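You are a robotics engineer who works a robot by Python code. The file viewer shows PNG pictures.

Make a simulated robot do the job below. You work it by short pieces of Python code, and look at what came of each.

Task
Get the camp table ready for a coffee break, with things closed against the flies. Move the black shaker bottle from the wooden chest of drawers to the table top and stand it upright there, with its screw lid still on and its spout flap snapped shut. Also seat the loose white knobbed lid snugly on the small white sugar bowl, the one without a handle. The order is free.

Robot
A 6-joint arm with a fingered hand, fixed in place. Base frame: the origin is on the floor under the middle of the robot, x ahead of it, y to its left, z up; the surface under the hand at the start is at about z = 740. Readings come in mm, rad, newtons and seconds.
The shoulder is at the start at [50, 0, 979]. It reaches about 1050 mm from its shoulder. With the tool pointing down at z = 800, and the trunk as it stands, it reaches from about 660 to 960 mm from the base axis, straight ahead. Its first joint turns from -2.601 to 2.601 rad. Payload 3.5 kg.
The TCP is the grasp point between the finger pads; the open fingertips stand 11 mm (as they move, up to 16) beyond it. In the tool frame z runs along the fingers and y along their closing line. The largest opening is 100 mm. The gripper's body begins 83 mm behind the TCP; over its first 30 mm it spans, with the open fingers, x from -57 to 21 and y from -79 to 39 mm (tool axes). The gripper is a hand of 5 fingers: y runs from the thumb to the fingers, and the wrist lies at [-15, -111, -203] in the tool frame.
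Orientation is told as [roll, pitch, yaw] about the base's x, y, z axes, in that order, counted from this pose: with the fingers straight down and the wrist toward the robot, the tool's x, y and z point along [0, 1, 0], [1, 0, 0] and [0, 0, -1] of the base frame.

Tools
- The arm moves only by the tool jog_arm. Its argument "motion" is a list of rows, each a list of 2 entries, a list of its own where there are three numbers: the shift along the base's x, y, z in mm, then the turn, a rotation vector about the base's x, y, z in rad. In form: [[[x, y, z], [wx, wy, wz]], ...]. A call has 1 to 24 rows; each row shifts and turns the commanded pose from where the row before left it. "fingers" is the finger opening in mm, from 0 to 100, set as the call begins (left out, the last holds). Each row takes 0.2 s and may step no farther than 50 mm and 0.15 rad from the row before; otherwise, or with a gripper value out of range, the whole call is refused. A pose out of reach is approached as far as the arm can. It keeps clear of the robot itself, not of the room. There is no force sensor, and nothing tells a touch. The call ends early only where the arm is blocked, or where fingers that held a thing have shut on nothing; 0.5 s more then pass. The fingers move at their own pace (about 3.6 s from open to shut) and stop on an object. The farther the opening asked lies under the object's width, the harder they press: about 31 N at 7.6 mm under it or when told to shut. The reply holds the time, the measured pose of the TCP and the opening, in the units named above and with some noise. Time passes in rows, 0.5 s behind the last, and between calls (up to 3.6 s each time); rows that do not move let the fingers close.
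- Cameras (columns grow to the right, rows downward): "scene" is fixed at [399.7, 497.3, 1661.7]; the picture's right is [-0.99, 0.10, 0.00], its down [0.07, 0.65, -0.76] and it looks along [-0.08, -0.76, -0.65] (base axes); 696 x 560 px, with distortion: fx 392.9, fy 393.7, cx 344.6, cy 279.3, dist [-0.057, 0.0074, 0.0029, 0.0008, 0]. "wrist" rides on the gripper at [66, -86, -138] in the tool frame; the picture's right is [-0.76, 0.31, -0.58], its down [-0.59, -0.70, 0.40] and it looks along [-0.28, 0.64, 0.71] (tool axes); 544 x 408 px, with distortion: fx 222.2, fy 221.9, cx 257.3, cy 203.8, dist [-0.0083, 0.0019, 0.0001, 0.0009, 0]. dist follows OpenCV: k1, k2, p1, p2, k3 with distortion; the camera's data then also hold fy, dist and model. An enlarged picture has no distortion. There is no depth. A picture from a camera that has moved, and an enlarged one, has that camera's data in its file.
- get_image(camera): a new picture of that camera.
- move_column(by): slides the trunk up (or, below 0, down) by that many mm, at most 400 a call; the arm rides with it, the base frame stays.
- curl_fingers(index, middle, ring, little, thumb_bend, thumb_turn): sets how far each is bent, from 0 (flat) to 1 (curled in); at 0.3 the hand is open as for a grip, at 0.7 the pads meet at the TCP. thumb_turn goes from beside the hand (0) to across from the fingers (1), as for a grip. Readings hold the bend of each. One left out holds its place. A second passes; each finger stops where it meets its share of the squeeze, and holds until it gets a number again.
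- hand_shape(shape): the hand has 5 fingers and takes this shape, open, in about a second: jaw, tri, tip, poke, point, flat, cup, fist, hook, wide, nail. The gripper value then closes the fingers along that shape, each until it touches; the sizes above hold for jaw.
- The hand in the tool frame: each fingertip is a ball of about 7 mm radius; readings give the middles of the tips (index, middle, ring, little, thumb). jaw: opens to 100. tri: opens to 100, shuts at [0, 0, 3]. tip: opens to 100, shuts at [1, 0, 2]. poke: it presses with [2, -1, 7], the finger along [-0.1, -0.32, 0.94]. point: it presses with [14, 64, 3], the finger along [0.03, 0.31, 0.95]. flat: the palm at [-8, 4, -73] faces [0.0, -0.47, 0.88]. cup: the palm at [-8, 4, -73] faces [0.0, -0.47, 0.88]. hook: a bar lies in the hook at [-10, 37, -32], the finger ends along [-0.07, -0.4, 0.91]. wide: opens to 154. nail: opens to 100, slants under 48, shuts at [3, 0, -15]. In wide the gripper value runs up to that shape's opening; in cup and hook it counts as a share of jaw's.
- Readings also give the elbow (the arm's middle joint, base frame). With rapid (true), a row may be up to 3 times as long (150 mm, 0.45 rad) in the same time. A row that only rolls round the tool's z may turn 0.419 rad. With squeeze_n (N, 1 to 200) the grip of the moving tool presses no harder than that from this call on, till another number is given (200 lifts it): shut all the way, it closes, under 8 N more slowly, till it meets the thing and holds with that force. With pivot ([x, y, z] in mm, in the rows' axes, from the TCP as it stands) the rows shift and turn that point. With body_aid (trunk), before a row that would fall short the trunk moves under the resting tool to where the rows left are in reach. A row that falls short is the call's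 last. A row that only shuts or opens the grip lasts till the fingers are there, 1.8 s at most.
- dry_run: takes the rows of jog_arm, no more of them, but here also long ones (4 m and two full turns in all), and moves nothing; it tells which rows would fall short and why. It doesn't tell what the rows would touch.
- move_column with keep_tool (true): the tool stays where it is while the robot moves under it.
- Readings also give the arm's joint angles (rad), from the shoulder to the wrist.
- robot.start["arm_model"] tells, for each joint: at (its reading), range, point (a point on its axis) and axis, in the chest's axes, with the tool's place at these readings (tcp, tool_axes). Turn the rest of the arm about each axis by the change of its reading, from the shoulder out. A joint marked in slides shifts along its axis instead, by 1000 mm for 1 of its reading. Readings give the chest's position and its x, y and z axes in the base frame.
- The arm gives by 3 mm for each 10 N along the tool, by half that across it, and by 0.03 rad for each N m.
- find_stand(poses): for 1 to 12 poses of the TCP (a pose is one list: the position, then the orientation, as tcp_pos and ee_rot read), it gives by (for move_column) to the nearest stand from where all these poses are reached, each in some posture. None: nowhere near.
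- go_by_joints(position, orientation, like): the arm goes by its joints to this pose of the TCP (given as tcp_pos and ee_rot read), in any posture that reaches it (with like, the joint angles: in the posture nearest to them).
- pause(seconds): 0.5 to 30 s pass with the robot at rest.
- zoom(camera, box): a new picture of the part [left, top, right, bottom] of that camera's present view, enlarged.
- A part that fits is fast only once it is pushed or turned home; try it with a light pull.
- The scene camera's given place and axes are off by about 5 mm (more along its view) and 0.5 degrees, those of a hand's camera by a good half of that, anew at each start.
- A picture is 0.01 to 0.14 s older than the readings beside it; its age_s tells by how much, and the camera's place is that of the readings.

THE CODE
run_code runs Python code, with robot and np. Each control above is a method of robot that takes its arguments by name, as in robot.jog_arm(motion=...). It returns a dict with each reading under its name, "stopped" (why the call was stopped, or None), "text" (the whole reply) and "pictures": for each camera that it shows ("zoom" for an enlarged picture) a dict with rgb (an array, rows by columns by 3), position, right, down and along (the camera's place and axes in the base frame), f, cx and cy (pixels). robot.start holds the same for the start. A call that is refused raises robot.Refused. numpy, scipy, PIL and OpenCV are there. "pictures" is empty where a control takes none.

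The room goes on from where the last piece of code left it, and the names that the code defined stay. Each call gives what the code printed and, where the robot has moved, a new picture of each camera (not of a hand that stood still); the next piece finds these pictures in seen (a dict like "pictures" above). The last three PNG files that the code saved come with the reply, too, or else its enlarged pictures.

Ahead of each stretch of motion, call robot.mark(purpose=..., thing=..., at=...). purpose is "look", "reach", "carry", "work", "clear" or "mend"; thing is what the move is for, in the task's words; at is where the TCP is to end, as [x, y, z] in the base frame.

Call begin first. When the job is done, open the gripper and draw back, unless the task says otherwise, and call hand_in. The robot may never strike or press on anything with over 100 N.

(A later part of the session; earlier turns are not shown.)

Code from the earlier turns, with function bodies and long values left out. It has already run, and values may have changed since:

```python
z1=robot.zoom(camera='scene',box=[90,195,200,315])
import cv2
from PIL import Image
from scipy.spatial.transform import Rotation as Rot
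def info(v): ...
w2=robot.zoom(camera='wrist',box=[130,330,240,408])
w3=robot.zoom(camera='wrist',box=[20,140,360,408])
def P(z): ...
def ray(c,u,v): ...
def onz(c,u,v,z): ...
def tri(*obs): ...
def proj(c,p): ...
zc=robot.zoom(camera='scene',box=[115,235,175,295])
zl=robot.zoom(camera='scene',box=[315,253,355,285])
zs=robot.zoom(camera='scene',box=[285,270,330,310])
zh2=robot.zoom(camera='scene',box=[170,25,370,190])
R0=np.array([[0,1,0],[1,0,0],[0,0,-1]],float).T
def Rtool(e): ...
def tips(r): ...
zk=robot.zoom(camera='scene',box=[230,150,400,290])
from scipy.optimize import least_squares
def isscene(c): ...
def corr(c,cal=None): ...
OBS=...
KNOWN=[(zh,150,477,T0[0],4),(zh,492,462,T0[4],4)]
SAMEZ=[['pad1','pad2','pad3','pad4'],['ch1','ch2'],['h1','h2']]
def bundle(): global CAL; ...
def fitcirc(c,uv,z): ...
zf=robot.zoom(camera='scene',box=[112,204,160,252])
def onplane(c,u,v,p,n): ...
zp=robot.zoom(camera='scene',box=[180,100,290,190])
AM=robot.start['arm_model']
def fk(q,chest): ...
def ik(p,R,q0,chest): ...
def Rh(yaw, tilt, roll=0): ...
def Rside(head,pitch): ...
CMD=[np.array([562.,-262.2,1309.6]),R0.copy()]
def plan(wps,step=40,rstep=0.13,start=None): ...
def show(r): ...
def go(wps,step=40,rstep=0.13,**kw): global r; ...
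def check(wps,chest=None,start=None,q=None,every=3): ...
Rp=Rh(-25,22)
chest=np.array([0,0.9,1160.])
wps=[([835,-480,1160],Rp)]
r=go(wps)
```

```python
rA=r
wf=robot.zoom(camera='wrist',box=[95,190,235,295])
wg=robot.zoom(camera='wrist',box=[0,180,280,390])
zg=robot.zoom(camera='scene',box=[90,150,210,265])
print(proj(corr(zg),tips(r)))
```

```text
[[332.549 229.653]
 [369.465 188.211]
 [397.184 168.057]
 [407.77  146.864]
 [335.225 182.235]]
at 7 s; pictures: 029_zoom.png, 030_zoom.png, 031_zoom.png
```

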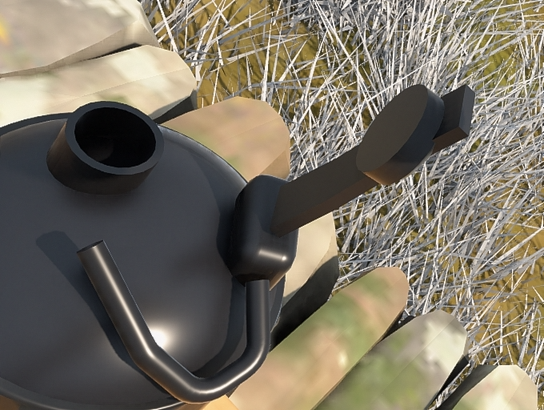

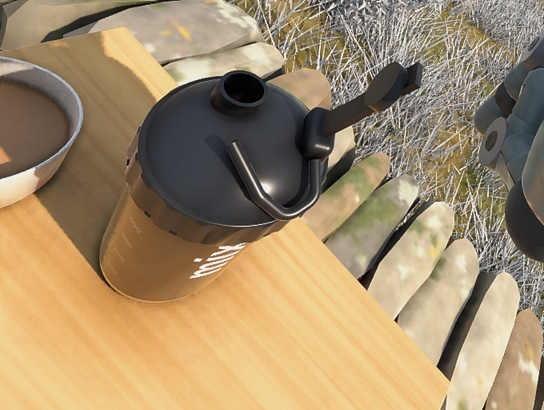

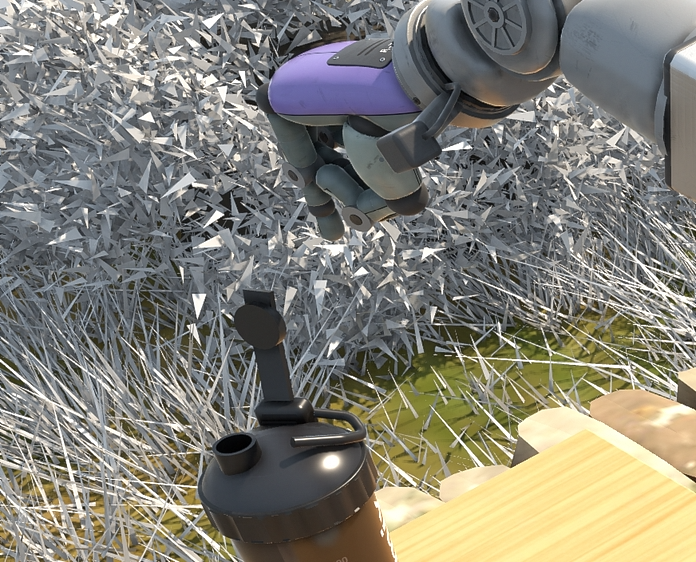

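```python
OBS['ch2'].append((wg,125,27))
OBS['ch3']=[(zg,586,429),(wg,451,381)]
SAMEZ[1].append('ch3')
OBS['spout']=[(zf,225,430),(wf,115,138)]
OBS['loop']=[(zf,367,425),(wf,91,247)]
OBS['cap']=[(zf,280,145),(wf,393,128)]
OBS['tipA']=[(zf,246,56),(wf,466,84)]
OBS['tipB']=[(zf,310,64),(wf,459,127)]
KNOWN.append((zg,332,228,tips(rA)[0],3))
pts=bundle()
print('hinge',tri((zf,346,343),(wf,267,228)))
print('strap base',tri((zf,360,325),(wf,272,226)),tri((zf,297,321),(wf,282,186)))
for z in (1034,1038,1042):
    print('lid up',z,fitcirc(zc,[(89,145),(100,172),(135,192),(200,197),(270,187),(340,160),(390,125),(413,90),(417,62)],z),fitcirc(wg,[(138,140),(150,108),(185,83),(142,175),(170,207),(215,226),(260,224),(300,102)],z))
for z in (1016,1020):print('lid low',z,fitcirc(zc,[(108,205),(135,232),(175,246),(230,249),(300,236),(360,211),(400,183),(430,150),(439,122)],z))
print('base',fitcirc(zc,[(268,459),(295,480),(340,491),(400,486),(450,467),(490,438),(508,408)],915),fitcirc(wg,[(99,255),(106,280),(130,298),(160,303),(190,292)],915))
```

```text
cal [-0.008 -0.003  0.006 -2.765 -1.385 -5.586 -0.004 -0.005 -0.003  0.368 -0.315  1.192] cost 8.876057724574833
pad1 [ 579.9 -324.8  754.6] [1.6 2.3 2.9]
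pad2 [ 452.6 -198.3  754.6] [1.8 2.2 2.9]
pad3 [622.3 -28.3 754.5] [2.  2.3 2.9]
pad4 [ 749.3 -155.1  754.6] [2.  2.3 2.9]
stain [533.9 -81.5 740.4] [1.9 2.2 3.1]
red [ 560.7 -423.7  740.8] [1.6 2.7 3.5]
green [ 538.4 -446.6  741.1] [1.5 2.8 3.6]
ch1 [ 900.3 -187.1  909.1] [1.8 2.2 2.2]
ch2 [1071.7 -357.5  909. ] [2.  2.2 2.2]
h1 [ 781.9 -295.4  879.2] [1.7 2.2 2.4]
h2 [ 725.4 -351.7  879.1] [1.5 2.2 2.4]
ch3 [ 791.  -642.2  909.1] [1.2 2.5 2.2]
spout [ 906.3 -414.4 1065.4] [1.5 2.1 1.9]
loop [ 874.4 -413.8 1064.7] [1.4 2.1 1.9]
cap [ 893.4 -466.  1110.1] [1.8 2.6 2.1]
tipA [ 898.  -476.9 1128.2] [1.9 2.8 2.1]
tipB [ 882.7 -473.1 1127.2] [1.9 2.9 2.1]
hinge (array([ 883.4, -452.4, 1068.3]), [3.1, 3.1])
strap base (array([ 878.3, -450.4, 1074.9]), [4.0, 4.0]) (array([ 892.4, -452.8, 1075.2]), [3.1, 3.1])
lid up 1034 (array([ 896. , -432.4,   45.7]), 0.26) (array([ 895.7, -427.5,   45.9]), 0.31)
lid up 1038 (array([ 892.9, -426.5,   45.4]), 0.25) (array([ 893. , -426.4,   45.1]), 0.3)
lid up 1042 (array([ 889.8, -420.6,   45.1]), 0.25) (array([ 890.3, -425.3,   44.3]), 0.3)
lid low 1016 (array([ 896.3, -432.1,   46.5]), 0.31)
lid low 1020 (array([ 893.3, -426.4,   46.2]), 0.31)
base (array([ 893.8, -427.5,   36.8]), 0.62) (array([ 891.5, -426. ,   34. ]), 0.4)
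at 7 s; pictures: none, as the robot has not moved
```

```python
def circ(c,rad,z,n=72):
    t=np.linspace(0,2*np.pi,n);return np.c_[c[0]+rad*np.cos(t),c[1]+rad*np.sin(t),np.full(n,z)]
def over(c,curves,name,s=2,gain=1.0):
    im=cv2.resize(P(c)['rgb'],None,fx=s,fy=s,interpolation=cv2.INTER_CUBIC)
    im=(255*(im/255.)**(1/gain)).astype(np.uint8).copy()
    cols=[(255,0,0),(0,255,0),(0,200,255),(255,255,0),(255,0,255)]
    for i,C in enumerate(curves):
        for u,v in proj(corr(c),C): cv2.circle(im,(int(round((u+.5)*s-.5)),int(round((v+.5)*s-.5))),1 if len(np.atleast_2d(C))>6 else 3,cols[i%5],-1)
    Image.fromarray(im).save(name)
print(P(wf)['position'],P(wg)['position'],seen['wrist']['position'])
c0=(893,-426.4)
cv=[circ(c0,45.3,1038),circ(c0,46.2,1020),circ(c0,36,913),circ((906.3,-414.4),12,1065.4),np.array([pts[k] for k in ('loop','cap','tipA','tipB','ch2','ch3')])]
over(wg,cv,'o1.png',gain=1.6);over(z1,cv,'o2.png',gain=1.6)
```

```text
[ 745.  -365.5 1256.8] [ 745.  -365.5 1256.8] [ 745.  -365.5 1256.8]
at 7 s; pictures: o1.png, o2.png
```

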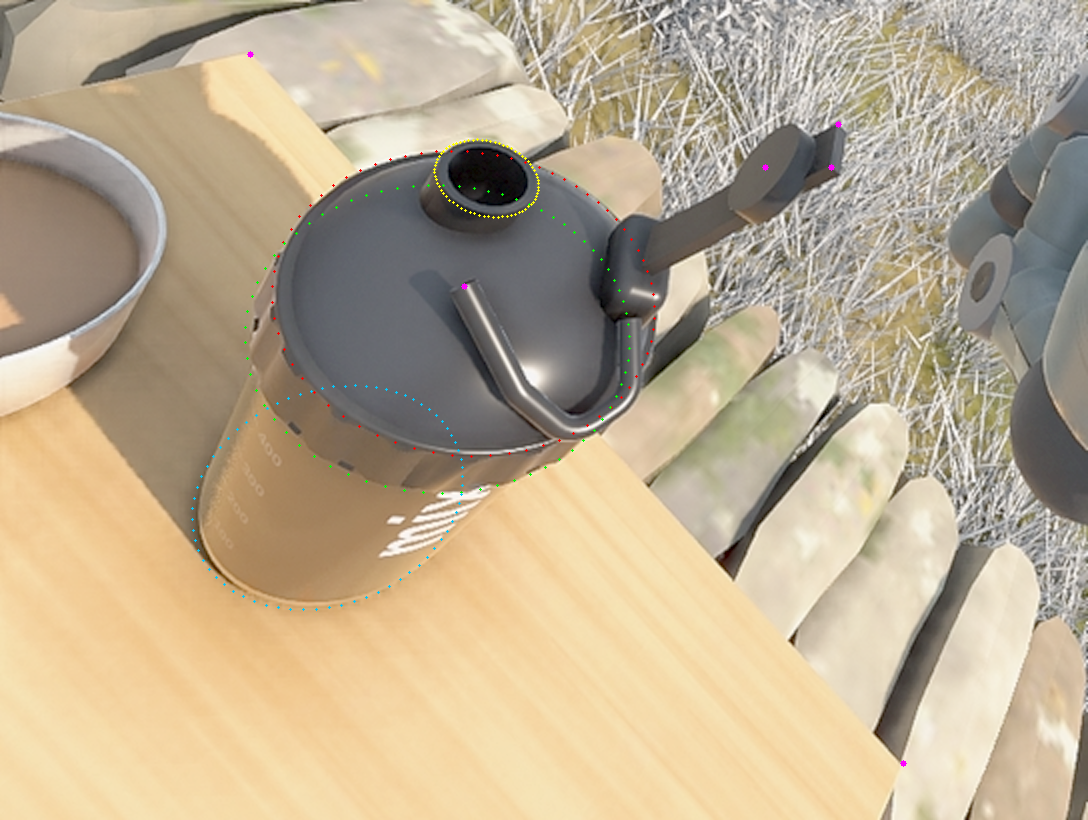

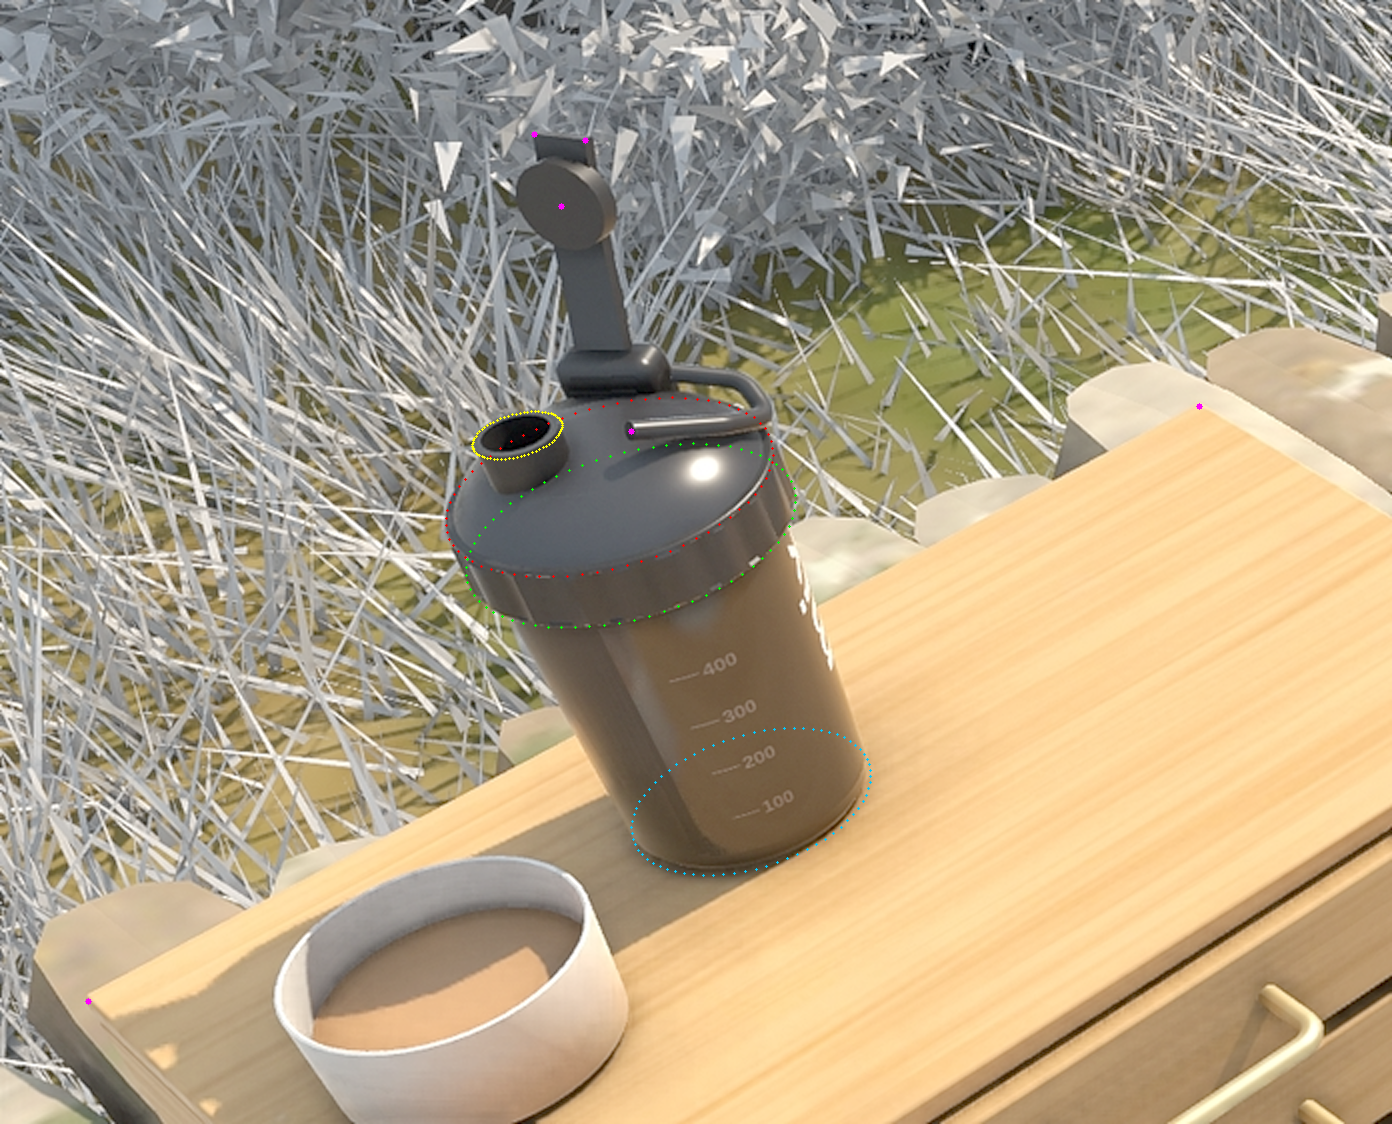

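```python
def ctri(*o): return tri(*[(corr(c),u,v) for c,u,v in o])
S=pts['spout'].copy()
e=np.array([np.cos(np.radians(75.7)),np.sin(np.radians(75.7)),0]);lat=np.array([e[1],-e[0],0]);up=np.array([0,0,1.])
def loc(p): d=np.array(p)-S;return np.array([d@e,d@lat,p[2]]).round(1)
for n,o in dict(hinge=[(zf,346,343),(wf,267,228)],sb1=[(zf,360,325),(wf,272,226)],sb2=[(zf,297,321),(wf,282,186)],tipback=[(zf,320,59),(wf,470,136)]).items():
    p,er=ctri(*o);print(n,loc(p),er)
for n in ('cap','tipA','tipB'):print(n,loc(pts[n]))
wh=robot.zoom(camera='wrist',box=[140,200,230,268])
over(wh,[],'o1.png',gain=2)
```

```text
hinge [ -44.5   -2.6 1060. ] [0.4, 0.4]
sb1 [ -43.9   -8.  1066.6] [0.6, 0.6]
sb2 [ -42.8    6.8 1066.8] [0.1, 0.1]
tipback [ -66.7   -8.2 1126.2] [0.0, 0.0]
cap [ -53.2    0.2 1110.1]
tipA [ -62.6    7.3 1128.2]
tipB [ -62.8   -8.4 1127.2]
at 7 s; pictures: o1.png
```

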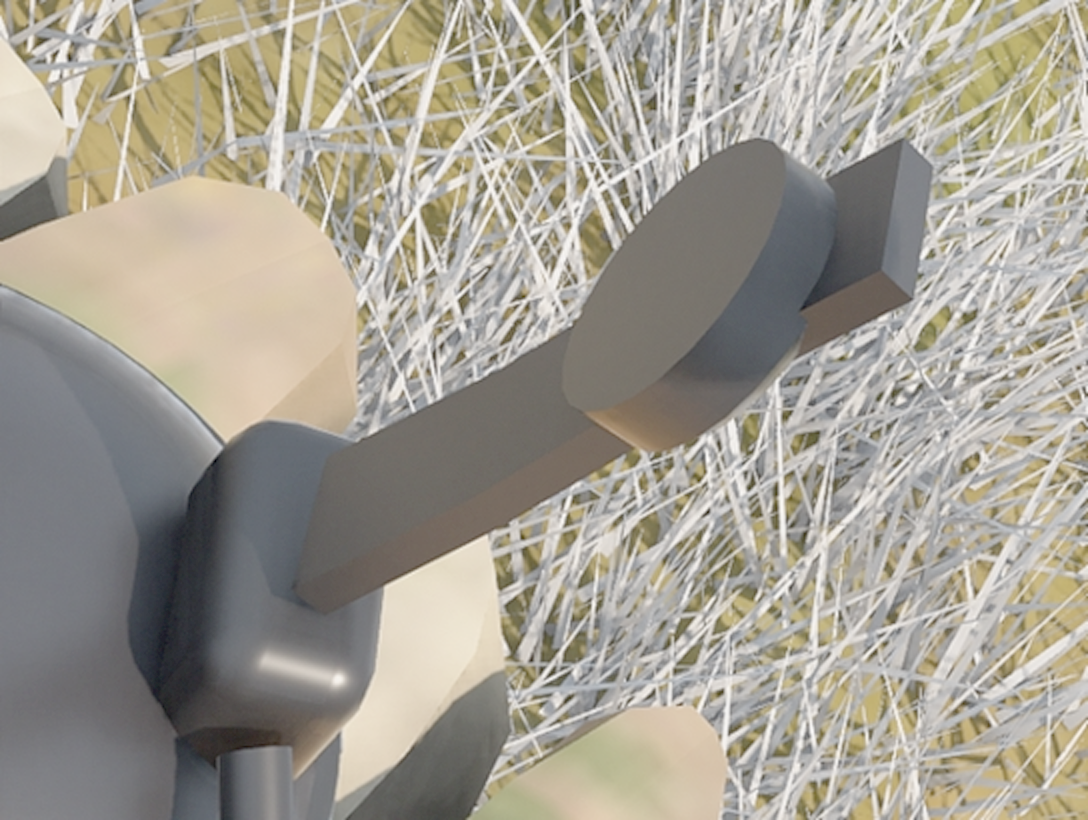

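```python
H=S-45*e;H[2]=1065.5
tipo=np.array(r['fingertips'][0])
def ball(th,rho):
    t=np.radians(th);return H+e*(rho*np.cos(t)-9.5*np.sin(t))+up*(rho*np.sin(t)+9.5*np.cos(t))
def tcpfor(b): return b-Rp@tipo
pre=ball(118,58)
w_a=[(tcpfor(pre+np.array([-18,1,17])),Rp,30),(tcpfor(pre),Rp,25)]
w_b=[(tcpfor(ball(th,rho)),Rp) for th,rho in [(108,56),(98,54),(88,52),(77,50),(66,48),(55,47),(44,46),(33,45),(24,45),(17,44.5)]]
print([w[0].round(0) for w in w_a+w_b])
d=robot.dry_run(motion=plan(w_a+w_b)[0]);print(d['text'])
if 'every row is in reach' in d['text']:
    robot.mark(purpose='reach',thing="spout flap of the black shaker bottle",at=w_a[-1][0].tolist())
    go(w_a)
    robot.mark(purpose='work',thing="spout flap of the black shaker bottle",at=w_b[-1][0].tolist())
    go(w_b)
    zg=robot.zoom(camera='scene',box=[85,200,185,295])
    print(proj(corr(zg),tips(r)))
```

```text
[array([ 865., -493., 1129.]), array([ 883., -494., 1112.]), array([ 885., -485., 1115.]), array([ 887., -476., 1117.]), array([ 890., -467., 1117.]), array([ 892., -458., 1116.]), array([ 894., -449., 1112.]), array([ 896., -441., 1109.]), array([ 898., -434., 1104.]), array([ 900., -428., 1097.]), array([ 901., -424., 1092.]), array([ 901., -421., 1087.])]
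every row is in reach
fingertips at the last pose, as now bent (base frame): [[903.0, -420.0, 1088.0], [875.0, -420.0, 1113.0], [862.0, -429.0, 1119.0], [855.0, -439.0, 1126.0], [887.0, -408.0, 1123.0]]
t 8.2 stopped None tcp [882.9, -495.6, 1111.6] cmd [ 882.7 -494.2 1111.5] err [ 0.2 -1.4  0.1] roterr [ 0.     0.007 -0.002]
  open 0.1 bend [0.72, 0.91, 0.94, 0.95, 1.0, 1.0] q [0.578, 1.775, 0.0, 0.328, 0.171, -0.761, -0.199]
  tips [[3.1, 2.7, 0.3], [-8.2, -12.1, -31.5], [-23.3, -17.9, -40.5], [-34.4, -16.1, -48.0], [7.5, -3.2, -39.2]]
t 10.6 stopped None tcp [899.8, -421.9, 1088.6] cmd [ 901.4 -421.1 1086.9] err [-1.6 -0.8  1.7] roterr [-0.001  0.005 -0.002]
  open 0.1 bend [0.72, 0.91, 0.94, 0.95, 1.0, 1.0] q [0.485, 1.751, 0.0, 0.302, 0.058, -0.724, -0.07]
  tips [[3.1, 2.7, 0.3], [-8.2, -12.1, -31.5], [-23.3, -17.9, -40.5], [-34.4, -16.1, -48.0], [7.5, -3.2, -39.2]]
[[285.115 193.973]
 [328.452 146.126]
 [362.92  120.44 ]
 [376.158  93.909]
 [284.34  142.477]]
at 11 s; pictures: scene, wrist, 036_zoom.png
```

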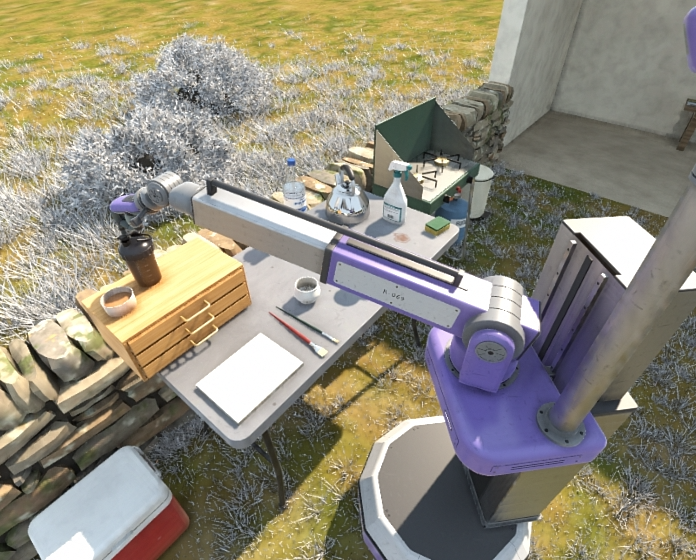

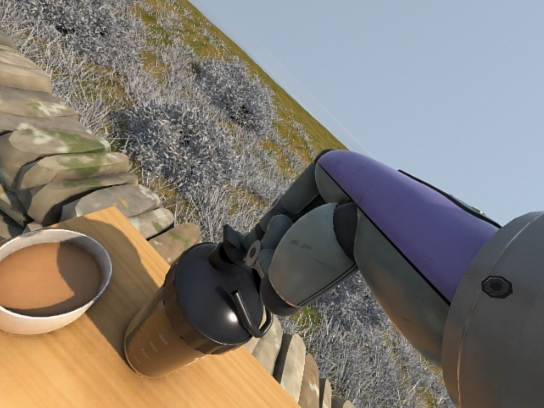

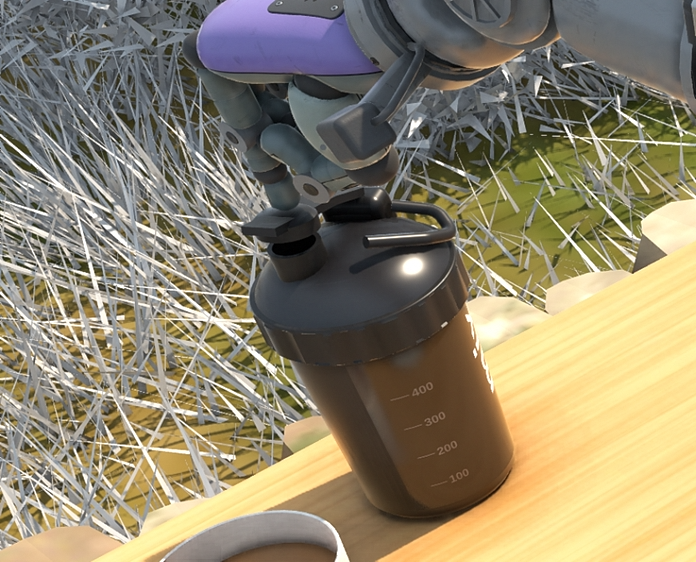

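```python
pe=tcpfor(ball(0,43.5))+[0.8,0,0]
robot.mark(purpose='work',thing="spout flap of the black shaker bottle",at=(pe-[0,0,5]).tolist())
go([(tcpfor(ball(8,44))+[0.8,0,0],Rp,7),(pe,Rp,4),(pe-[0,0,5],Rp,2.5)])
zg=robot.zoom(camera='scene',box=[100,212,165,267]);over(zg,[tips(r)[:1]],'o1.png',gain=1.6,s=1.5)
wh=robot.zoom(camera='wrist',box=[170,205,300,305]);over(wh,[],'o2.png',gain=1.8,s=1.5)
print(tips(r)[0])
```

```text
t 12.2 stopped None tcp [900.3, -417.4, 1078.7] cmd [ 903.1 -417.5 1069.3] err [-2.8  0.1  9.4] roterr [-0.003 -0.005 -0.003]
  open 0.1 bend [0.71, 0.91, 0.94, 0.95, 1.0, 1.0] q [0.48, 1.735, 0.0, 0.298, 0.054, -0.7, -0.063]
  tips [[1.7, 4.2, 0.9], [-8.2, -12.1, -31.5], [-23.3, -17.9, -40.5], [-34.4, -16.1, -48.0], [7.5, -3.2, -39.2]]
[ 904.849 -417.658 1079.464]
at 12 s; pictures: scene, wrist, o1.png, o2.png
```

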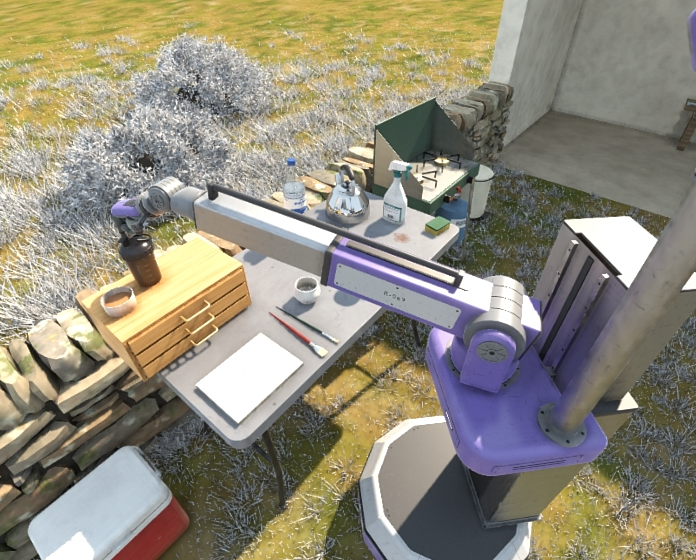

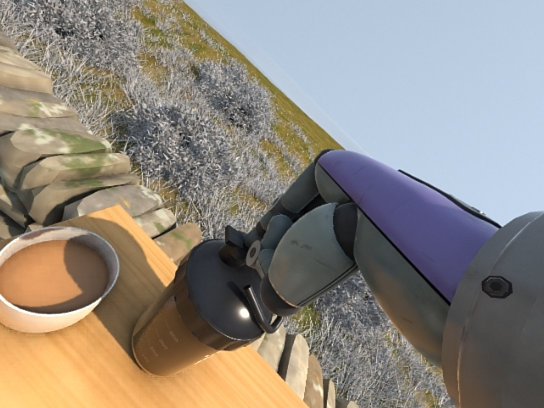

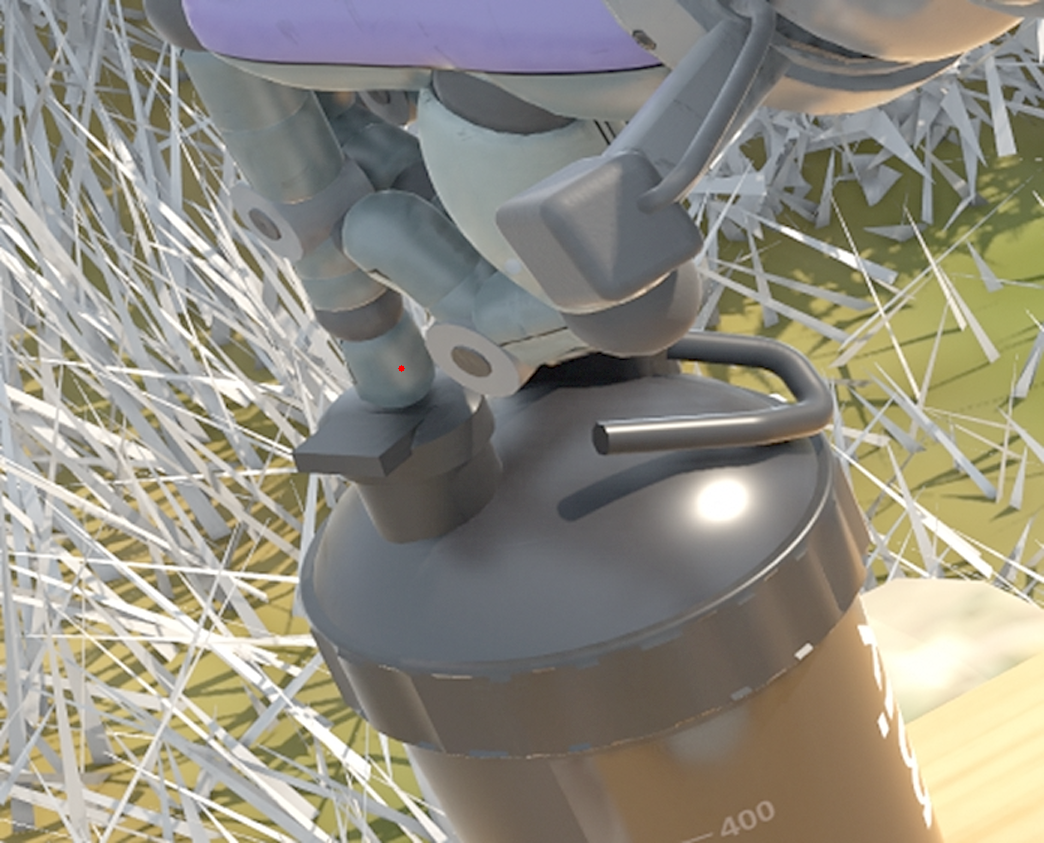

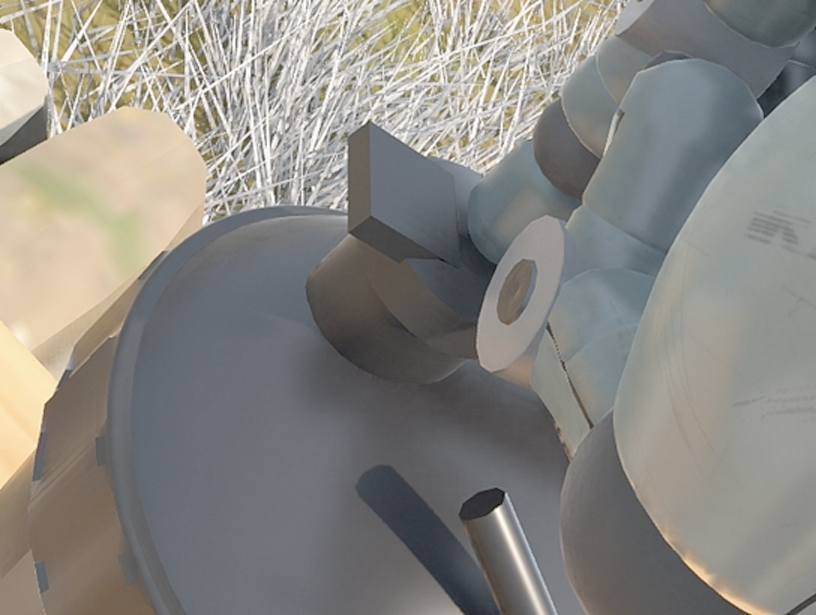

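```python
def un(u,v,s=1.5): return ((u+.5)/s-.5,(v+.5)/s-.5)
for n,(a,b) in dict(topfar=((293,452),(369,120)),topnear=((380,461),(371,216)),botfar=((298,472),(348,139)),botnear=((385,479),(348,232)),loop=((601,438),(482,504)),root=((412,450),(400,262))).items():
    p,er=ctri((zg,*un(*a)),(wh,*un(*b)));print(n,loc(p),er)
print(loc(pts['loop']))
wh2=robot.zoom(camera='wrist',box=[205,218,275,270]);over(wh2,[],'o2.png',gain=2,s=2)
zg2=robot.zoom(camera='scene',box=[113,226,145,252]);over(zg2,[circ(S,12,S[2])],'o1.png',gain=2,s=1.5)
```

```text
topfar [  17.6    8.6 1075.3] [0.1, 0.1]
topnear [  15.3   -5.5 1073.2] [0.2, 0.2]
botfar [  17.3    9.7 1070.5] [0.2, 0.2]
botnear [  16.2   -5.7 1069.8] [0.0, 0.0]
loop [  -8.6  -30.3 1063.7] [0.4, 0.4]
root [   8.9   -7.2 1070.8] [0.3, 0.3]
[  -7.3  -31.1 1064.7]
at 12 s; pictures: o2.png, o1.png
```

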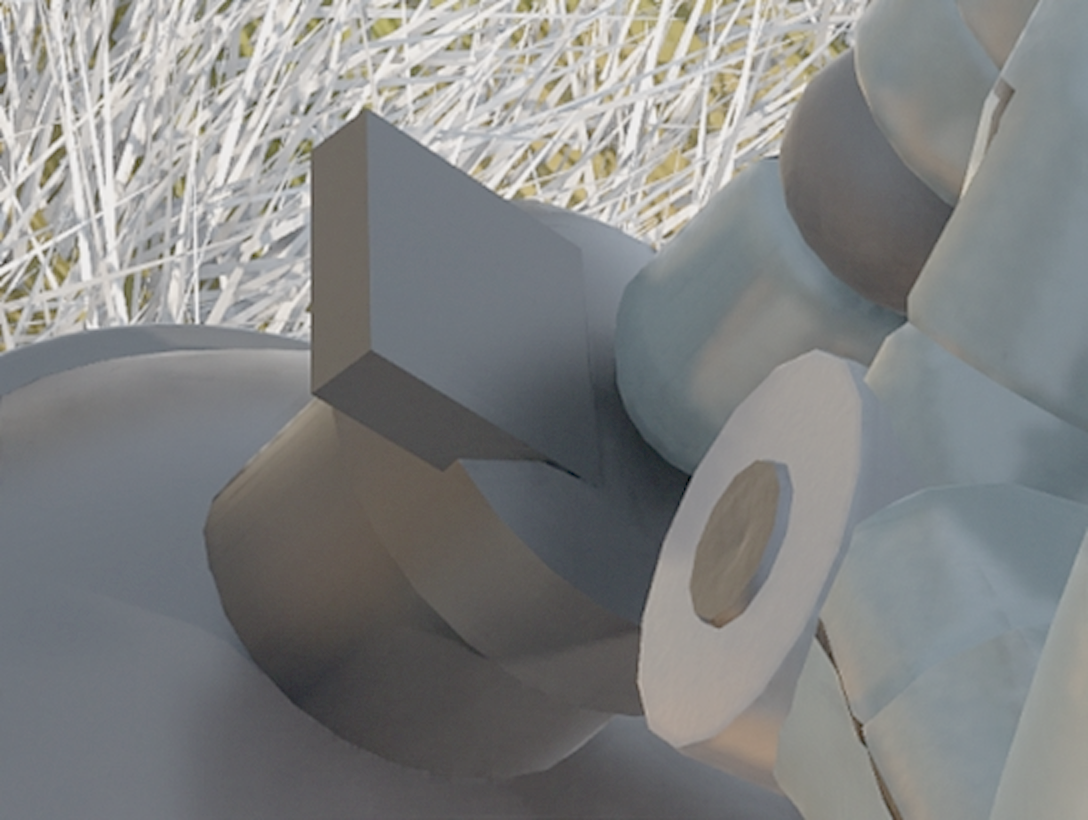

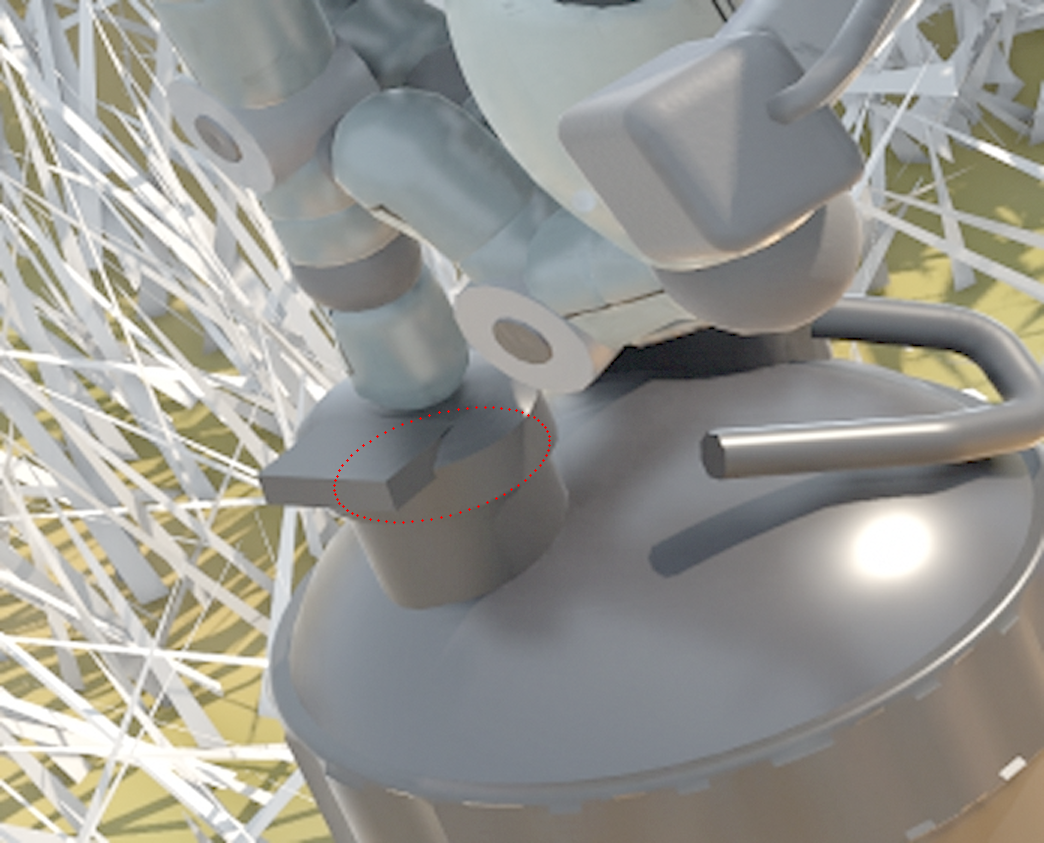

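```python
def fit3d(obs,c0,n0,r0,fixr=None,fixn=False):
    n0=np.array(n0,float);n0/=np.linalg.norm(n0);a=np.cross(n0,lat if abs(n0@lat)<.9 else e);a/=np.linalg.norm(a);b=np.cross(n0,a)
    def f(x):
        n=n0+(0 if fixn else 1)*(a*x[3]+b*x[4]);n/=np.linalg.norm(n);o=[]
        for c,uv in obs:
            cc=corr(c)
            for u,v in uv:o.append(np.linalg.norm(onplane(cc,u,v,x[:3],n)-x[:3])-x[5])
        if fixr:o.append((x[5]-fixr)*10)
        return np.array(o)
    s=least_squares(f,np.r_[c0,0,0,r0]);n=n0+(0 if fixn else 1)*(a*s.x[3]+b*s.x[4]);n/=np.linalg.norm(n)
    return s.x[:3],n,s.x[5],np.std(s.fun)
c,n,rr,sd=fit3d([(wf,[(357,160),(365,138),(385,107),(405,89),(420,84),(429,92),(427,112),(412,140),(390,163),(368,173)]),(zf,[(225,122),(235,97),(262,86),(295,95),(322,122),(335,155),(327,187),(303,198),(270,192),(240,163)])],pts['cap'],e+0.25*up,12)
print(loc(c),np.degrees(np.arctan2(n[2],n@e)),n@lat,rr,sd)
top=[un(u,v,2) for u,v in [(458,461),(500,525),(560,580),(635,625),(520,201),(580,213),(650,243)]]
c,n,rr2,sd=fit3d([(wh2,top)],S+[0,0,7],up,rr,fixr=rr);print(loc(c),np.degrees(np.arctan2(n@e,n[2])),n@lat,sd)
off=np.array([0.5,-1.4,-1])
over(wh2,[circ(S+off,rr,S[2]+off[2]),circ(S+off,rr,S[2]+off[2]+7),circ(S+off,12,S[2]-12),circ(np.array(c0)+off[:2],45.3,1037)],'o2.png',gain=2,s=2)
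```

```text
[ -53.1   -0.3 1110.8] 10.316290406504752 -0.020785545103308083 13.645980481257293 0.3682266371848083
[  -4.2    4.3 1069.2] 2.0830946949461318 -0.031344635775309264 0.08645184857884824
at 12 s; pictures: o2.png
```

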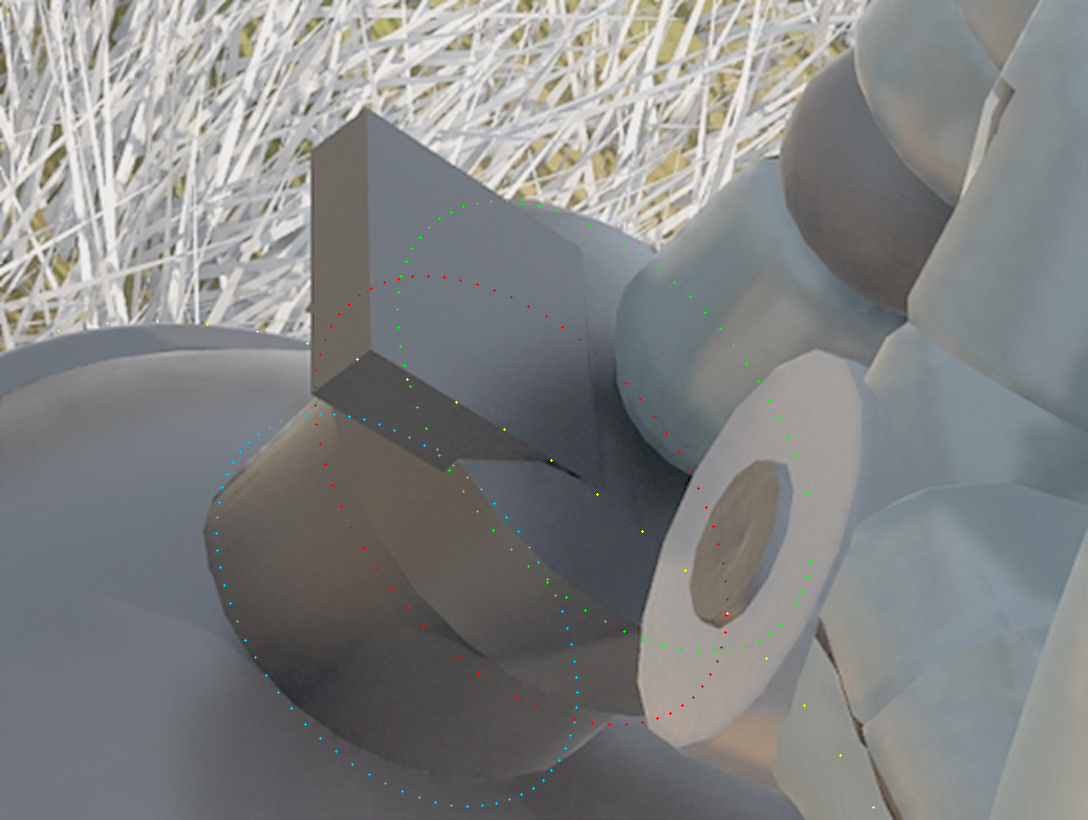

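```python
robot.mark(purpose='work',thing="spout flap of the black shaker bottle",at=(CMD[0]-[0,0,3]).tolist())
go([(CMD[0]-[0,0,3],Rp,3)])
zg3=robot.zoom(camera='scene',box=[113,226,145,252])
a=P(zg2)['rgb'][150:450,120:560];b=P(zg3)['rgb'][150:450,120:560]
g=lambda im:(255*(im/255.)**.5).astype(np.uint8)
Image.fromarray(np.vstack([np.hstack([g(a),g(b)]),np.hstack([np.clip(128+3*(g(a).astype(int)-g(b)),0,255).astype(np.uint8),g(b)])])).save('o1.png')
```

```text
t 12.8 stopped None tcp [900.1, -417.4, 1078.7] cmd [ 903.1 -417.5 1066.3] err [-3.   0.1 12.4] roterr [-0.005 -0.012 -0.001]
  open 0.1 bend [0.72, 0.91, 0.94, 0.95, 1.0, 1.0] q [0.48, 1.733, 0.0, 0.298, 0.058, -0.693, -0.065]
  tips [[1.7, 4.2, 0.9], [-8.2, -12.1, -31.5], [-23.3, -17.9, -40.5], [-34.4, -16.1, -48.0], [7.5, -3.2, -39.2]]
at 13 s; pictures: scene, wrist, o1.png
```

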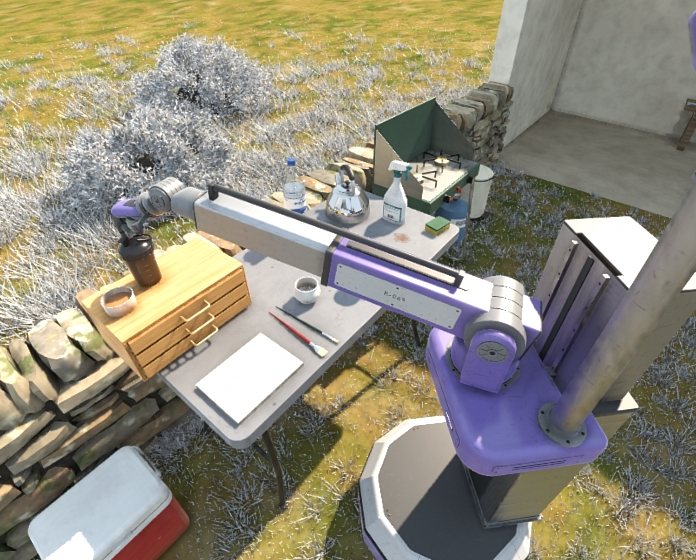

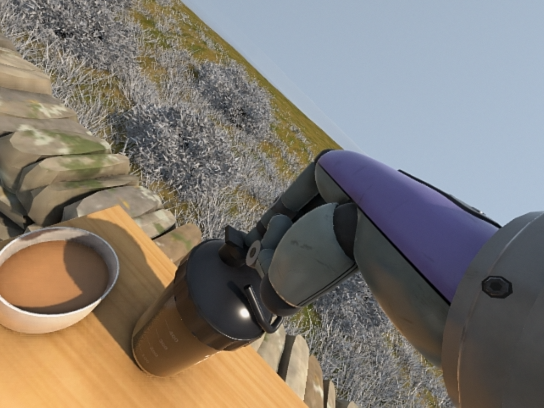

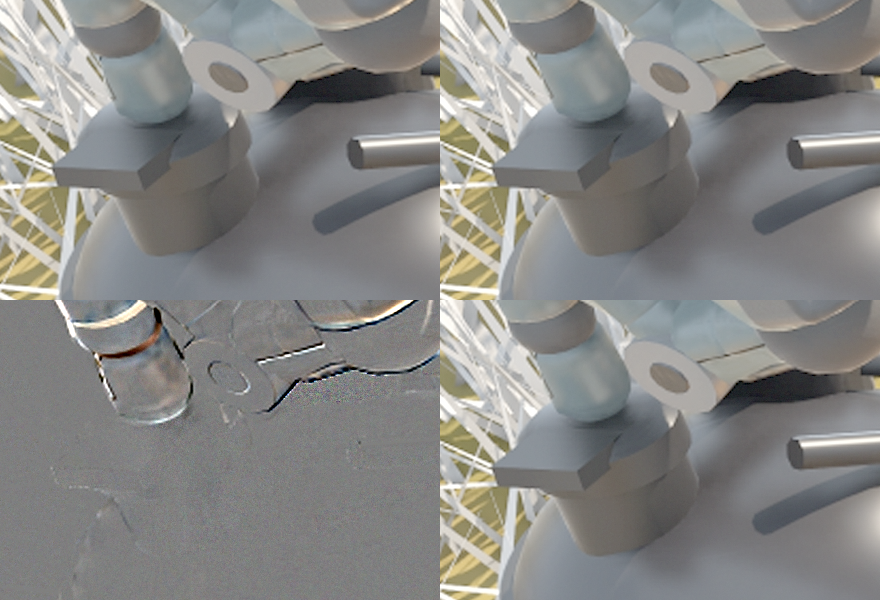

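```python
BW=[(167,207),(200,140),(270,101),(345,92),(420,107),(480,147),(501,195),(470,255),(400,296),(320,309),(240,293),(185,255)]
BW2=[(178,390),(190,330),(225,272),(280,244),(320,260),(343,320),(333,375)]
print('bowl',fit3d([(zs,BW),(w2,BW2)],[431,-471,810],up,38,fixn=True))
print('green',fitcirc(zk,[(119,327),(140,304),(170,299),(200,306),(211,321),(195,343),(160,351),(130,343)],820),fitcirc(zk,[(135,390),(150,408),(175,413),(200,407),(214,390)],740))
print('handle',onz(corr(zk),146,385,780),ctri((zk,147,362),(w3,405,342)))
LD=[(199,277),(225,220),(290,183),(420,185),(485,222),(511,272),(480,330),(420,364),(340,376),(260,358),(215,320)]
print('lid',fitcirc(zl,LD,750))
wc=np.array([448.5,-277.7,1513.]);print('housing dia',140/P(zh2)['f']*((wc-P(zh2)['position'])@P(zh2)['along']))
B=np.array([893,-426.4,981.])
for hp,hq in [(-12,-45),(-12,-38)]:
    Rg=Rside(hp,27);Rq=Rside(hq,27);Q=np.array([520,-655,812.])
    print(hp,hq)
    check([([900,-417,1100],Rp),([815,-400,1105],Rot.from_rotvec(.55*Rot.from_matrix(Rg@Rp.T).as_rotvec()).as_matrix()@Rp),(B-105*Rg[:,2],Rg),(B,Rg),(B+[0,0,45],Rg),([Q[0],Q[1],1020],Rq),(Q,Rq)],every=4)
    print('flange',Q+Rq@[-15,-50,-125],'cam',Q+Rq@[66,-86,-138])
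```

```text
bowl (array([ 431.12 , -474.301,  807.189]), array([0., 0., 1.]), np.float64(38.48405479492458), np.float64(0.5153434147551799))
green (array([ 565.8, -789.7,   44.7]), 1.26) (array([ 565.9, -792.9,   39.9]), 1.31)
handle [ 587.711 -746.955  780.   ] (array([ 571.7, -679.9,  852.8]), [1.6, 1.6])
lid (array([ 324.2, -613.5,   39.3]), 0.5)
housing dia 75.48160886488203
-12 -45
0 [ 900. -417. 1100.] [ 0.48   1.761  0.     0.304  0.056 -0.733 -0.064] wrist [ 731. -355. 1247.] 
4 [ 851. -407. 1103.] [ 0.483  1.744  0.     0.231 -0.12  -0.606  0.532] wrist [ 669. -325. 1220.] 
8 [ 813. -401. 1092.] [ 0.463  1.705  0.     0.177 -0.451 -0.558  1.277] wrist [ 632. -290. 1186.] 
12 [ 804. -406. 1041.] [ 0.424  1.607  0.     0.166 -0.81  -0.594  2.063] wrist [ 638. -265. 1122.] 
16 [ 893. -426.  981.] [ 0.388  1.519  0.     0.259 -0.968 -0.601  2.355] wrist [ 733. -279. 1060.] 
20 [ 825. -468. 1025.] [ 0.449  1.579  0.     0.222 -0.935 -0.671  2.315] wrist [ 681. -304. 1104.] 
24 [ 690. -551. 1023.] [ 0.595  1.576  0.     0.165 -0.982 -0.722  2.375] wrist [ 583. -361. 1102.] 
28 [ 554. -634. 1021.] [ 0.77   1.573  0.     0.133 -1.006 -0.749  2.408] wrist [ 489. -426. 1099.] 
32 [ 520. -655.  916.] [ 0.817  1.403  0.     0.138 -1.184 -0.675  2.643] wrist [ 466. -444.  995.] 
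35 [ 520. -655.  812.] [ 0.817  1.243  0.     0.163 -1.386 -0.63   2.896] wrist [ 466. -444.  891.] 
flange [ 471.785 -536.075  855.384] cam [ 515.053 -528.431  933.457]
-12 -38
0 [ 900. -417. 1100.] [ 0.48   1.761  0.     0.304  0.056 -0.733 -0.064] wrist [ 731. -355. 1247.] 
4 [ 851. -407. 1103.] [ 0.483  1.744  0.     0.231 -0.12  -0.606  0.532] wrist [ 669. -325. 1220.] 
8 [ 813. -401. 1092.] [ 0.463  1.705  0.     0.177 -0.451 -0.558  1.277] wrist [ 632. -290. 1186.] 
12 [ 804. -406. 1041.] [ 0.424  1.607  0.     0.166 -0.81  -0.594  2.063] wrist [ 638. -265. 1122.] 
16 [ 893. -426.  981.] [ 0.388  1.519  0.     0.259 -0.968 -0.601  2.355] wrist [ 733. -279. 1060.] 
20 [ 825. -468. 1025.] [ 0.456  1.579  0.     0.22  -0.913 -0.648  2.287] wrist [ 677. -308. 1104.] 
24 [ 690. -551. 1023.] [ 0.616  1.576  0.     0.159 -0.919 -0.651  2.295] wrist [ 570. -369. 1102.] 
28 [ 554. -634. 1021.] [ 0.806  1.573  0.     0.123 -0.902 -0.629  2.274] wrist [ 466. -435. 1099.] 
32 [ 520. -655.  916.] [ 0.857  1.4    0.     0.127 -1.121 -0.528  2.533] wrist [ 441. -452.  995.] 
35 [ 520. -655.  812.] [ 0.857  1.238  0.     0.153 -1.404 -0.478  2.855] wrist [ 441. -452.  891.] 
flange [ 457.651 -542.837  855.384] cam [ 499.665 -529.977  933.457]
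at 13 s; pictures: none, as the robot has not moved
```

```python
Rg=Rside(-12,27);Rq=Rside(-43,27);Q=np.array([515,-652,812.])
def slerp(Ra,Rb,t): return Rot.from_rotvec(t*Rot.from_matrix(Rb@Ra.T).as_rotvec()).as_matrix()@Ra
pg=B-105*Rg[:,2]
robot.mark(purpose='reach',thing="black shaker bottle",at=pg.tolist())
wps=[([901,-417.5,1086],Rp),([890,-415,1104],Rp),([850,-407,1112],slerp(Rp,Rg,.2)),([812,-402,1098],slerp(Rp,Rg,.5)),([792,-403,1060],slerp(Rp,Rg,.8)),(pg,Rg)]
d=robot.dry_run(motion=plan(wps,rstep=.145)[0]);print(d['text'])
if 'every row is in reach' in d['text']:
    go(wps,rstep=.145)
    r=robot.hand_shape(shape='jaw');show(r)
    zg=robot.zoom(camera='scene',box=[95,205,245,325])
    zg4=robot.zoom(camera='scene',box=[113,226,145,252])
    a=P(zg3)['rgb'][150:450,120:560];b=P(zg4)['rgb'][150:450,120:560]
    Image.fromarray(np.hstack([g(a),g(b),np.clip(128+3*(g(a).astype(int)-g(b)),0,255).astype(np.uint8)])).save('o1.png')
    wg2=robot.zoom(camera='wrist',box=[150,40,430,250])
    over(zg,[tips(r)],'o2.png',s=1.5,gain=1.3)
    over(wg2,[circ(c0,45.3,1038),circ(c0,46.2,1020),circ(c0,34,911),circ(c0,40,981)],'o3.png',gain=1.6)
```

```text
every row is in reach
fingertips at the last pose, as now bent (base frame): [[801.0, -412.0, 1031.0], [771.0, -389.0, 1036.0], [758.0, -381.0, 1028.0], [746.0, -380.0, 1020.0], [770.0, -398.0, 1054.0]]
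t 16.5 stopped None tcp [800.3, -407.3, 1028.9] cmd [ 801.5 -406.9 1028.7] err [-1.2 -0.4  0.2] roterr [-0.006 -0.003 -0.001]
  open 0.1 bend [0.72, 0.91, 0.94, 0.95, 1.0, 1.0] q [0.415, 1.588, 0.0, 0.162, -0.873, -0.618, 2.234]
  tips [[2.8, 1.8, 0.3], [-8.2, -12.1, -31.5], [-23.3, -17.9, -40.5], [-34.4, -16.1, -48.0], [7.5, -3.2, -39.2]]
t 17.4 stopped None tcp [800.3, -407.2, 1029.0] cmd [ 801.5 -406.9 1028.7] err [-1.2 -0.3  0.3] roterr [-0.002 -0.     0.   ]
  open 95.1 bend [0.31, 0.36, 0.33, 0.41, 0.3, 1.0] q [0.415, 1.588, 0.0, 0.162, -0.871, -0.618, 2.231]
  tips [[5.4, 53.2, 0.0], [-11.2, 50.1, 3.5], [-27.5, 50.8, 1.6], [-42.4, 44.4, -16.1], [0.9, -53.9, 3.7]]
at 17 s; pictures: scene, wrist, o1.png, o2.png, o3.png
```

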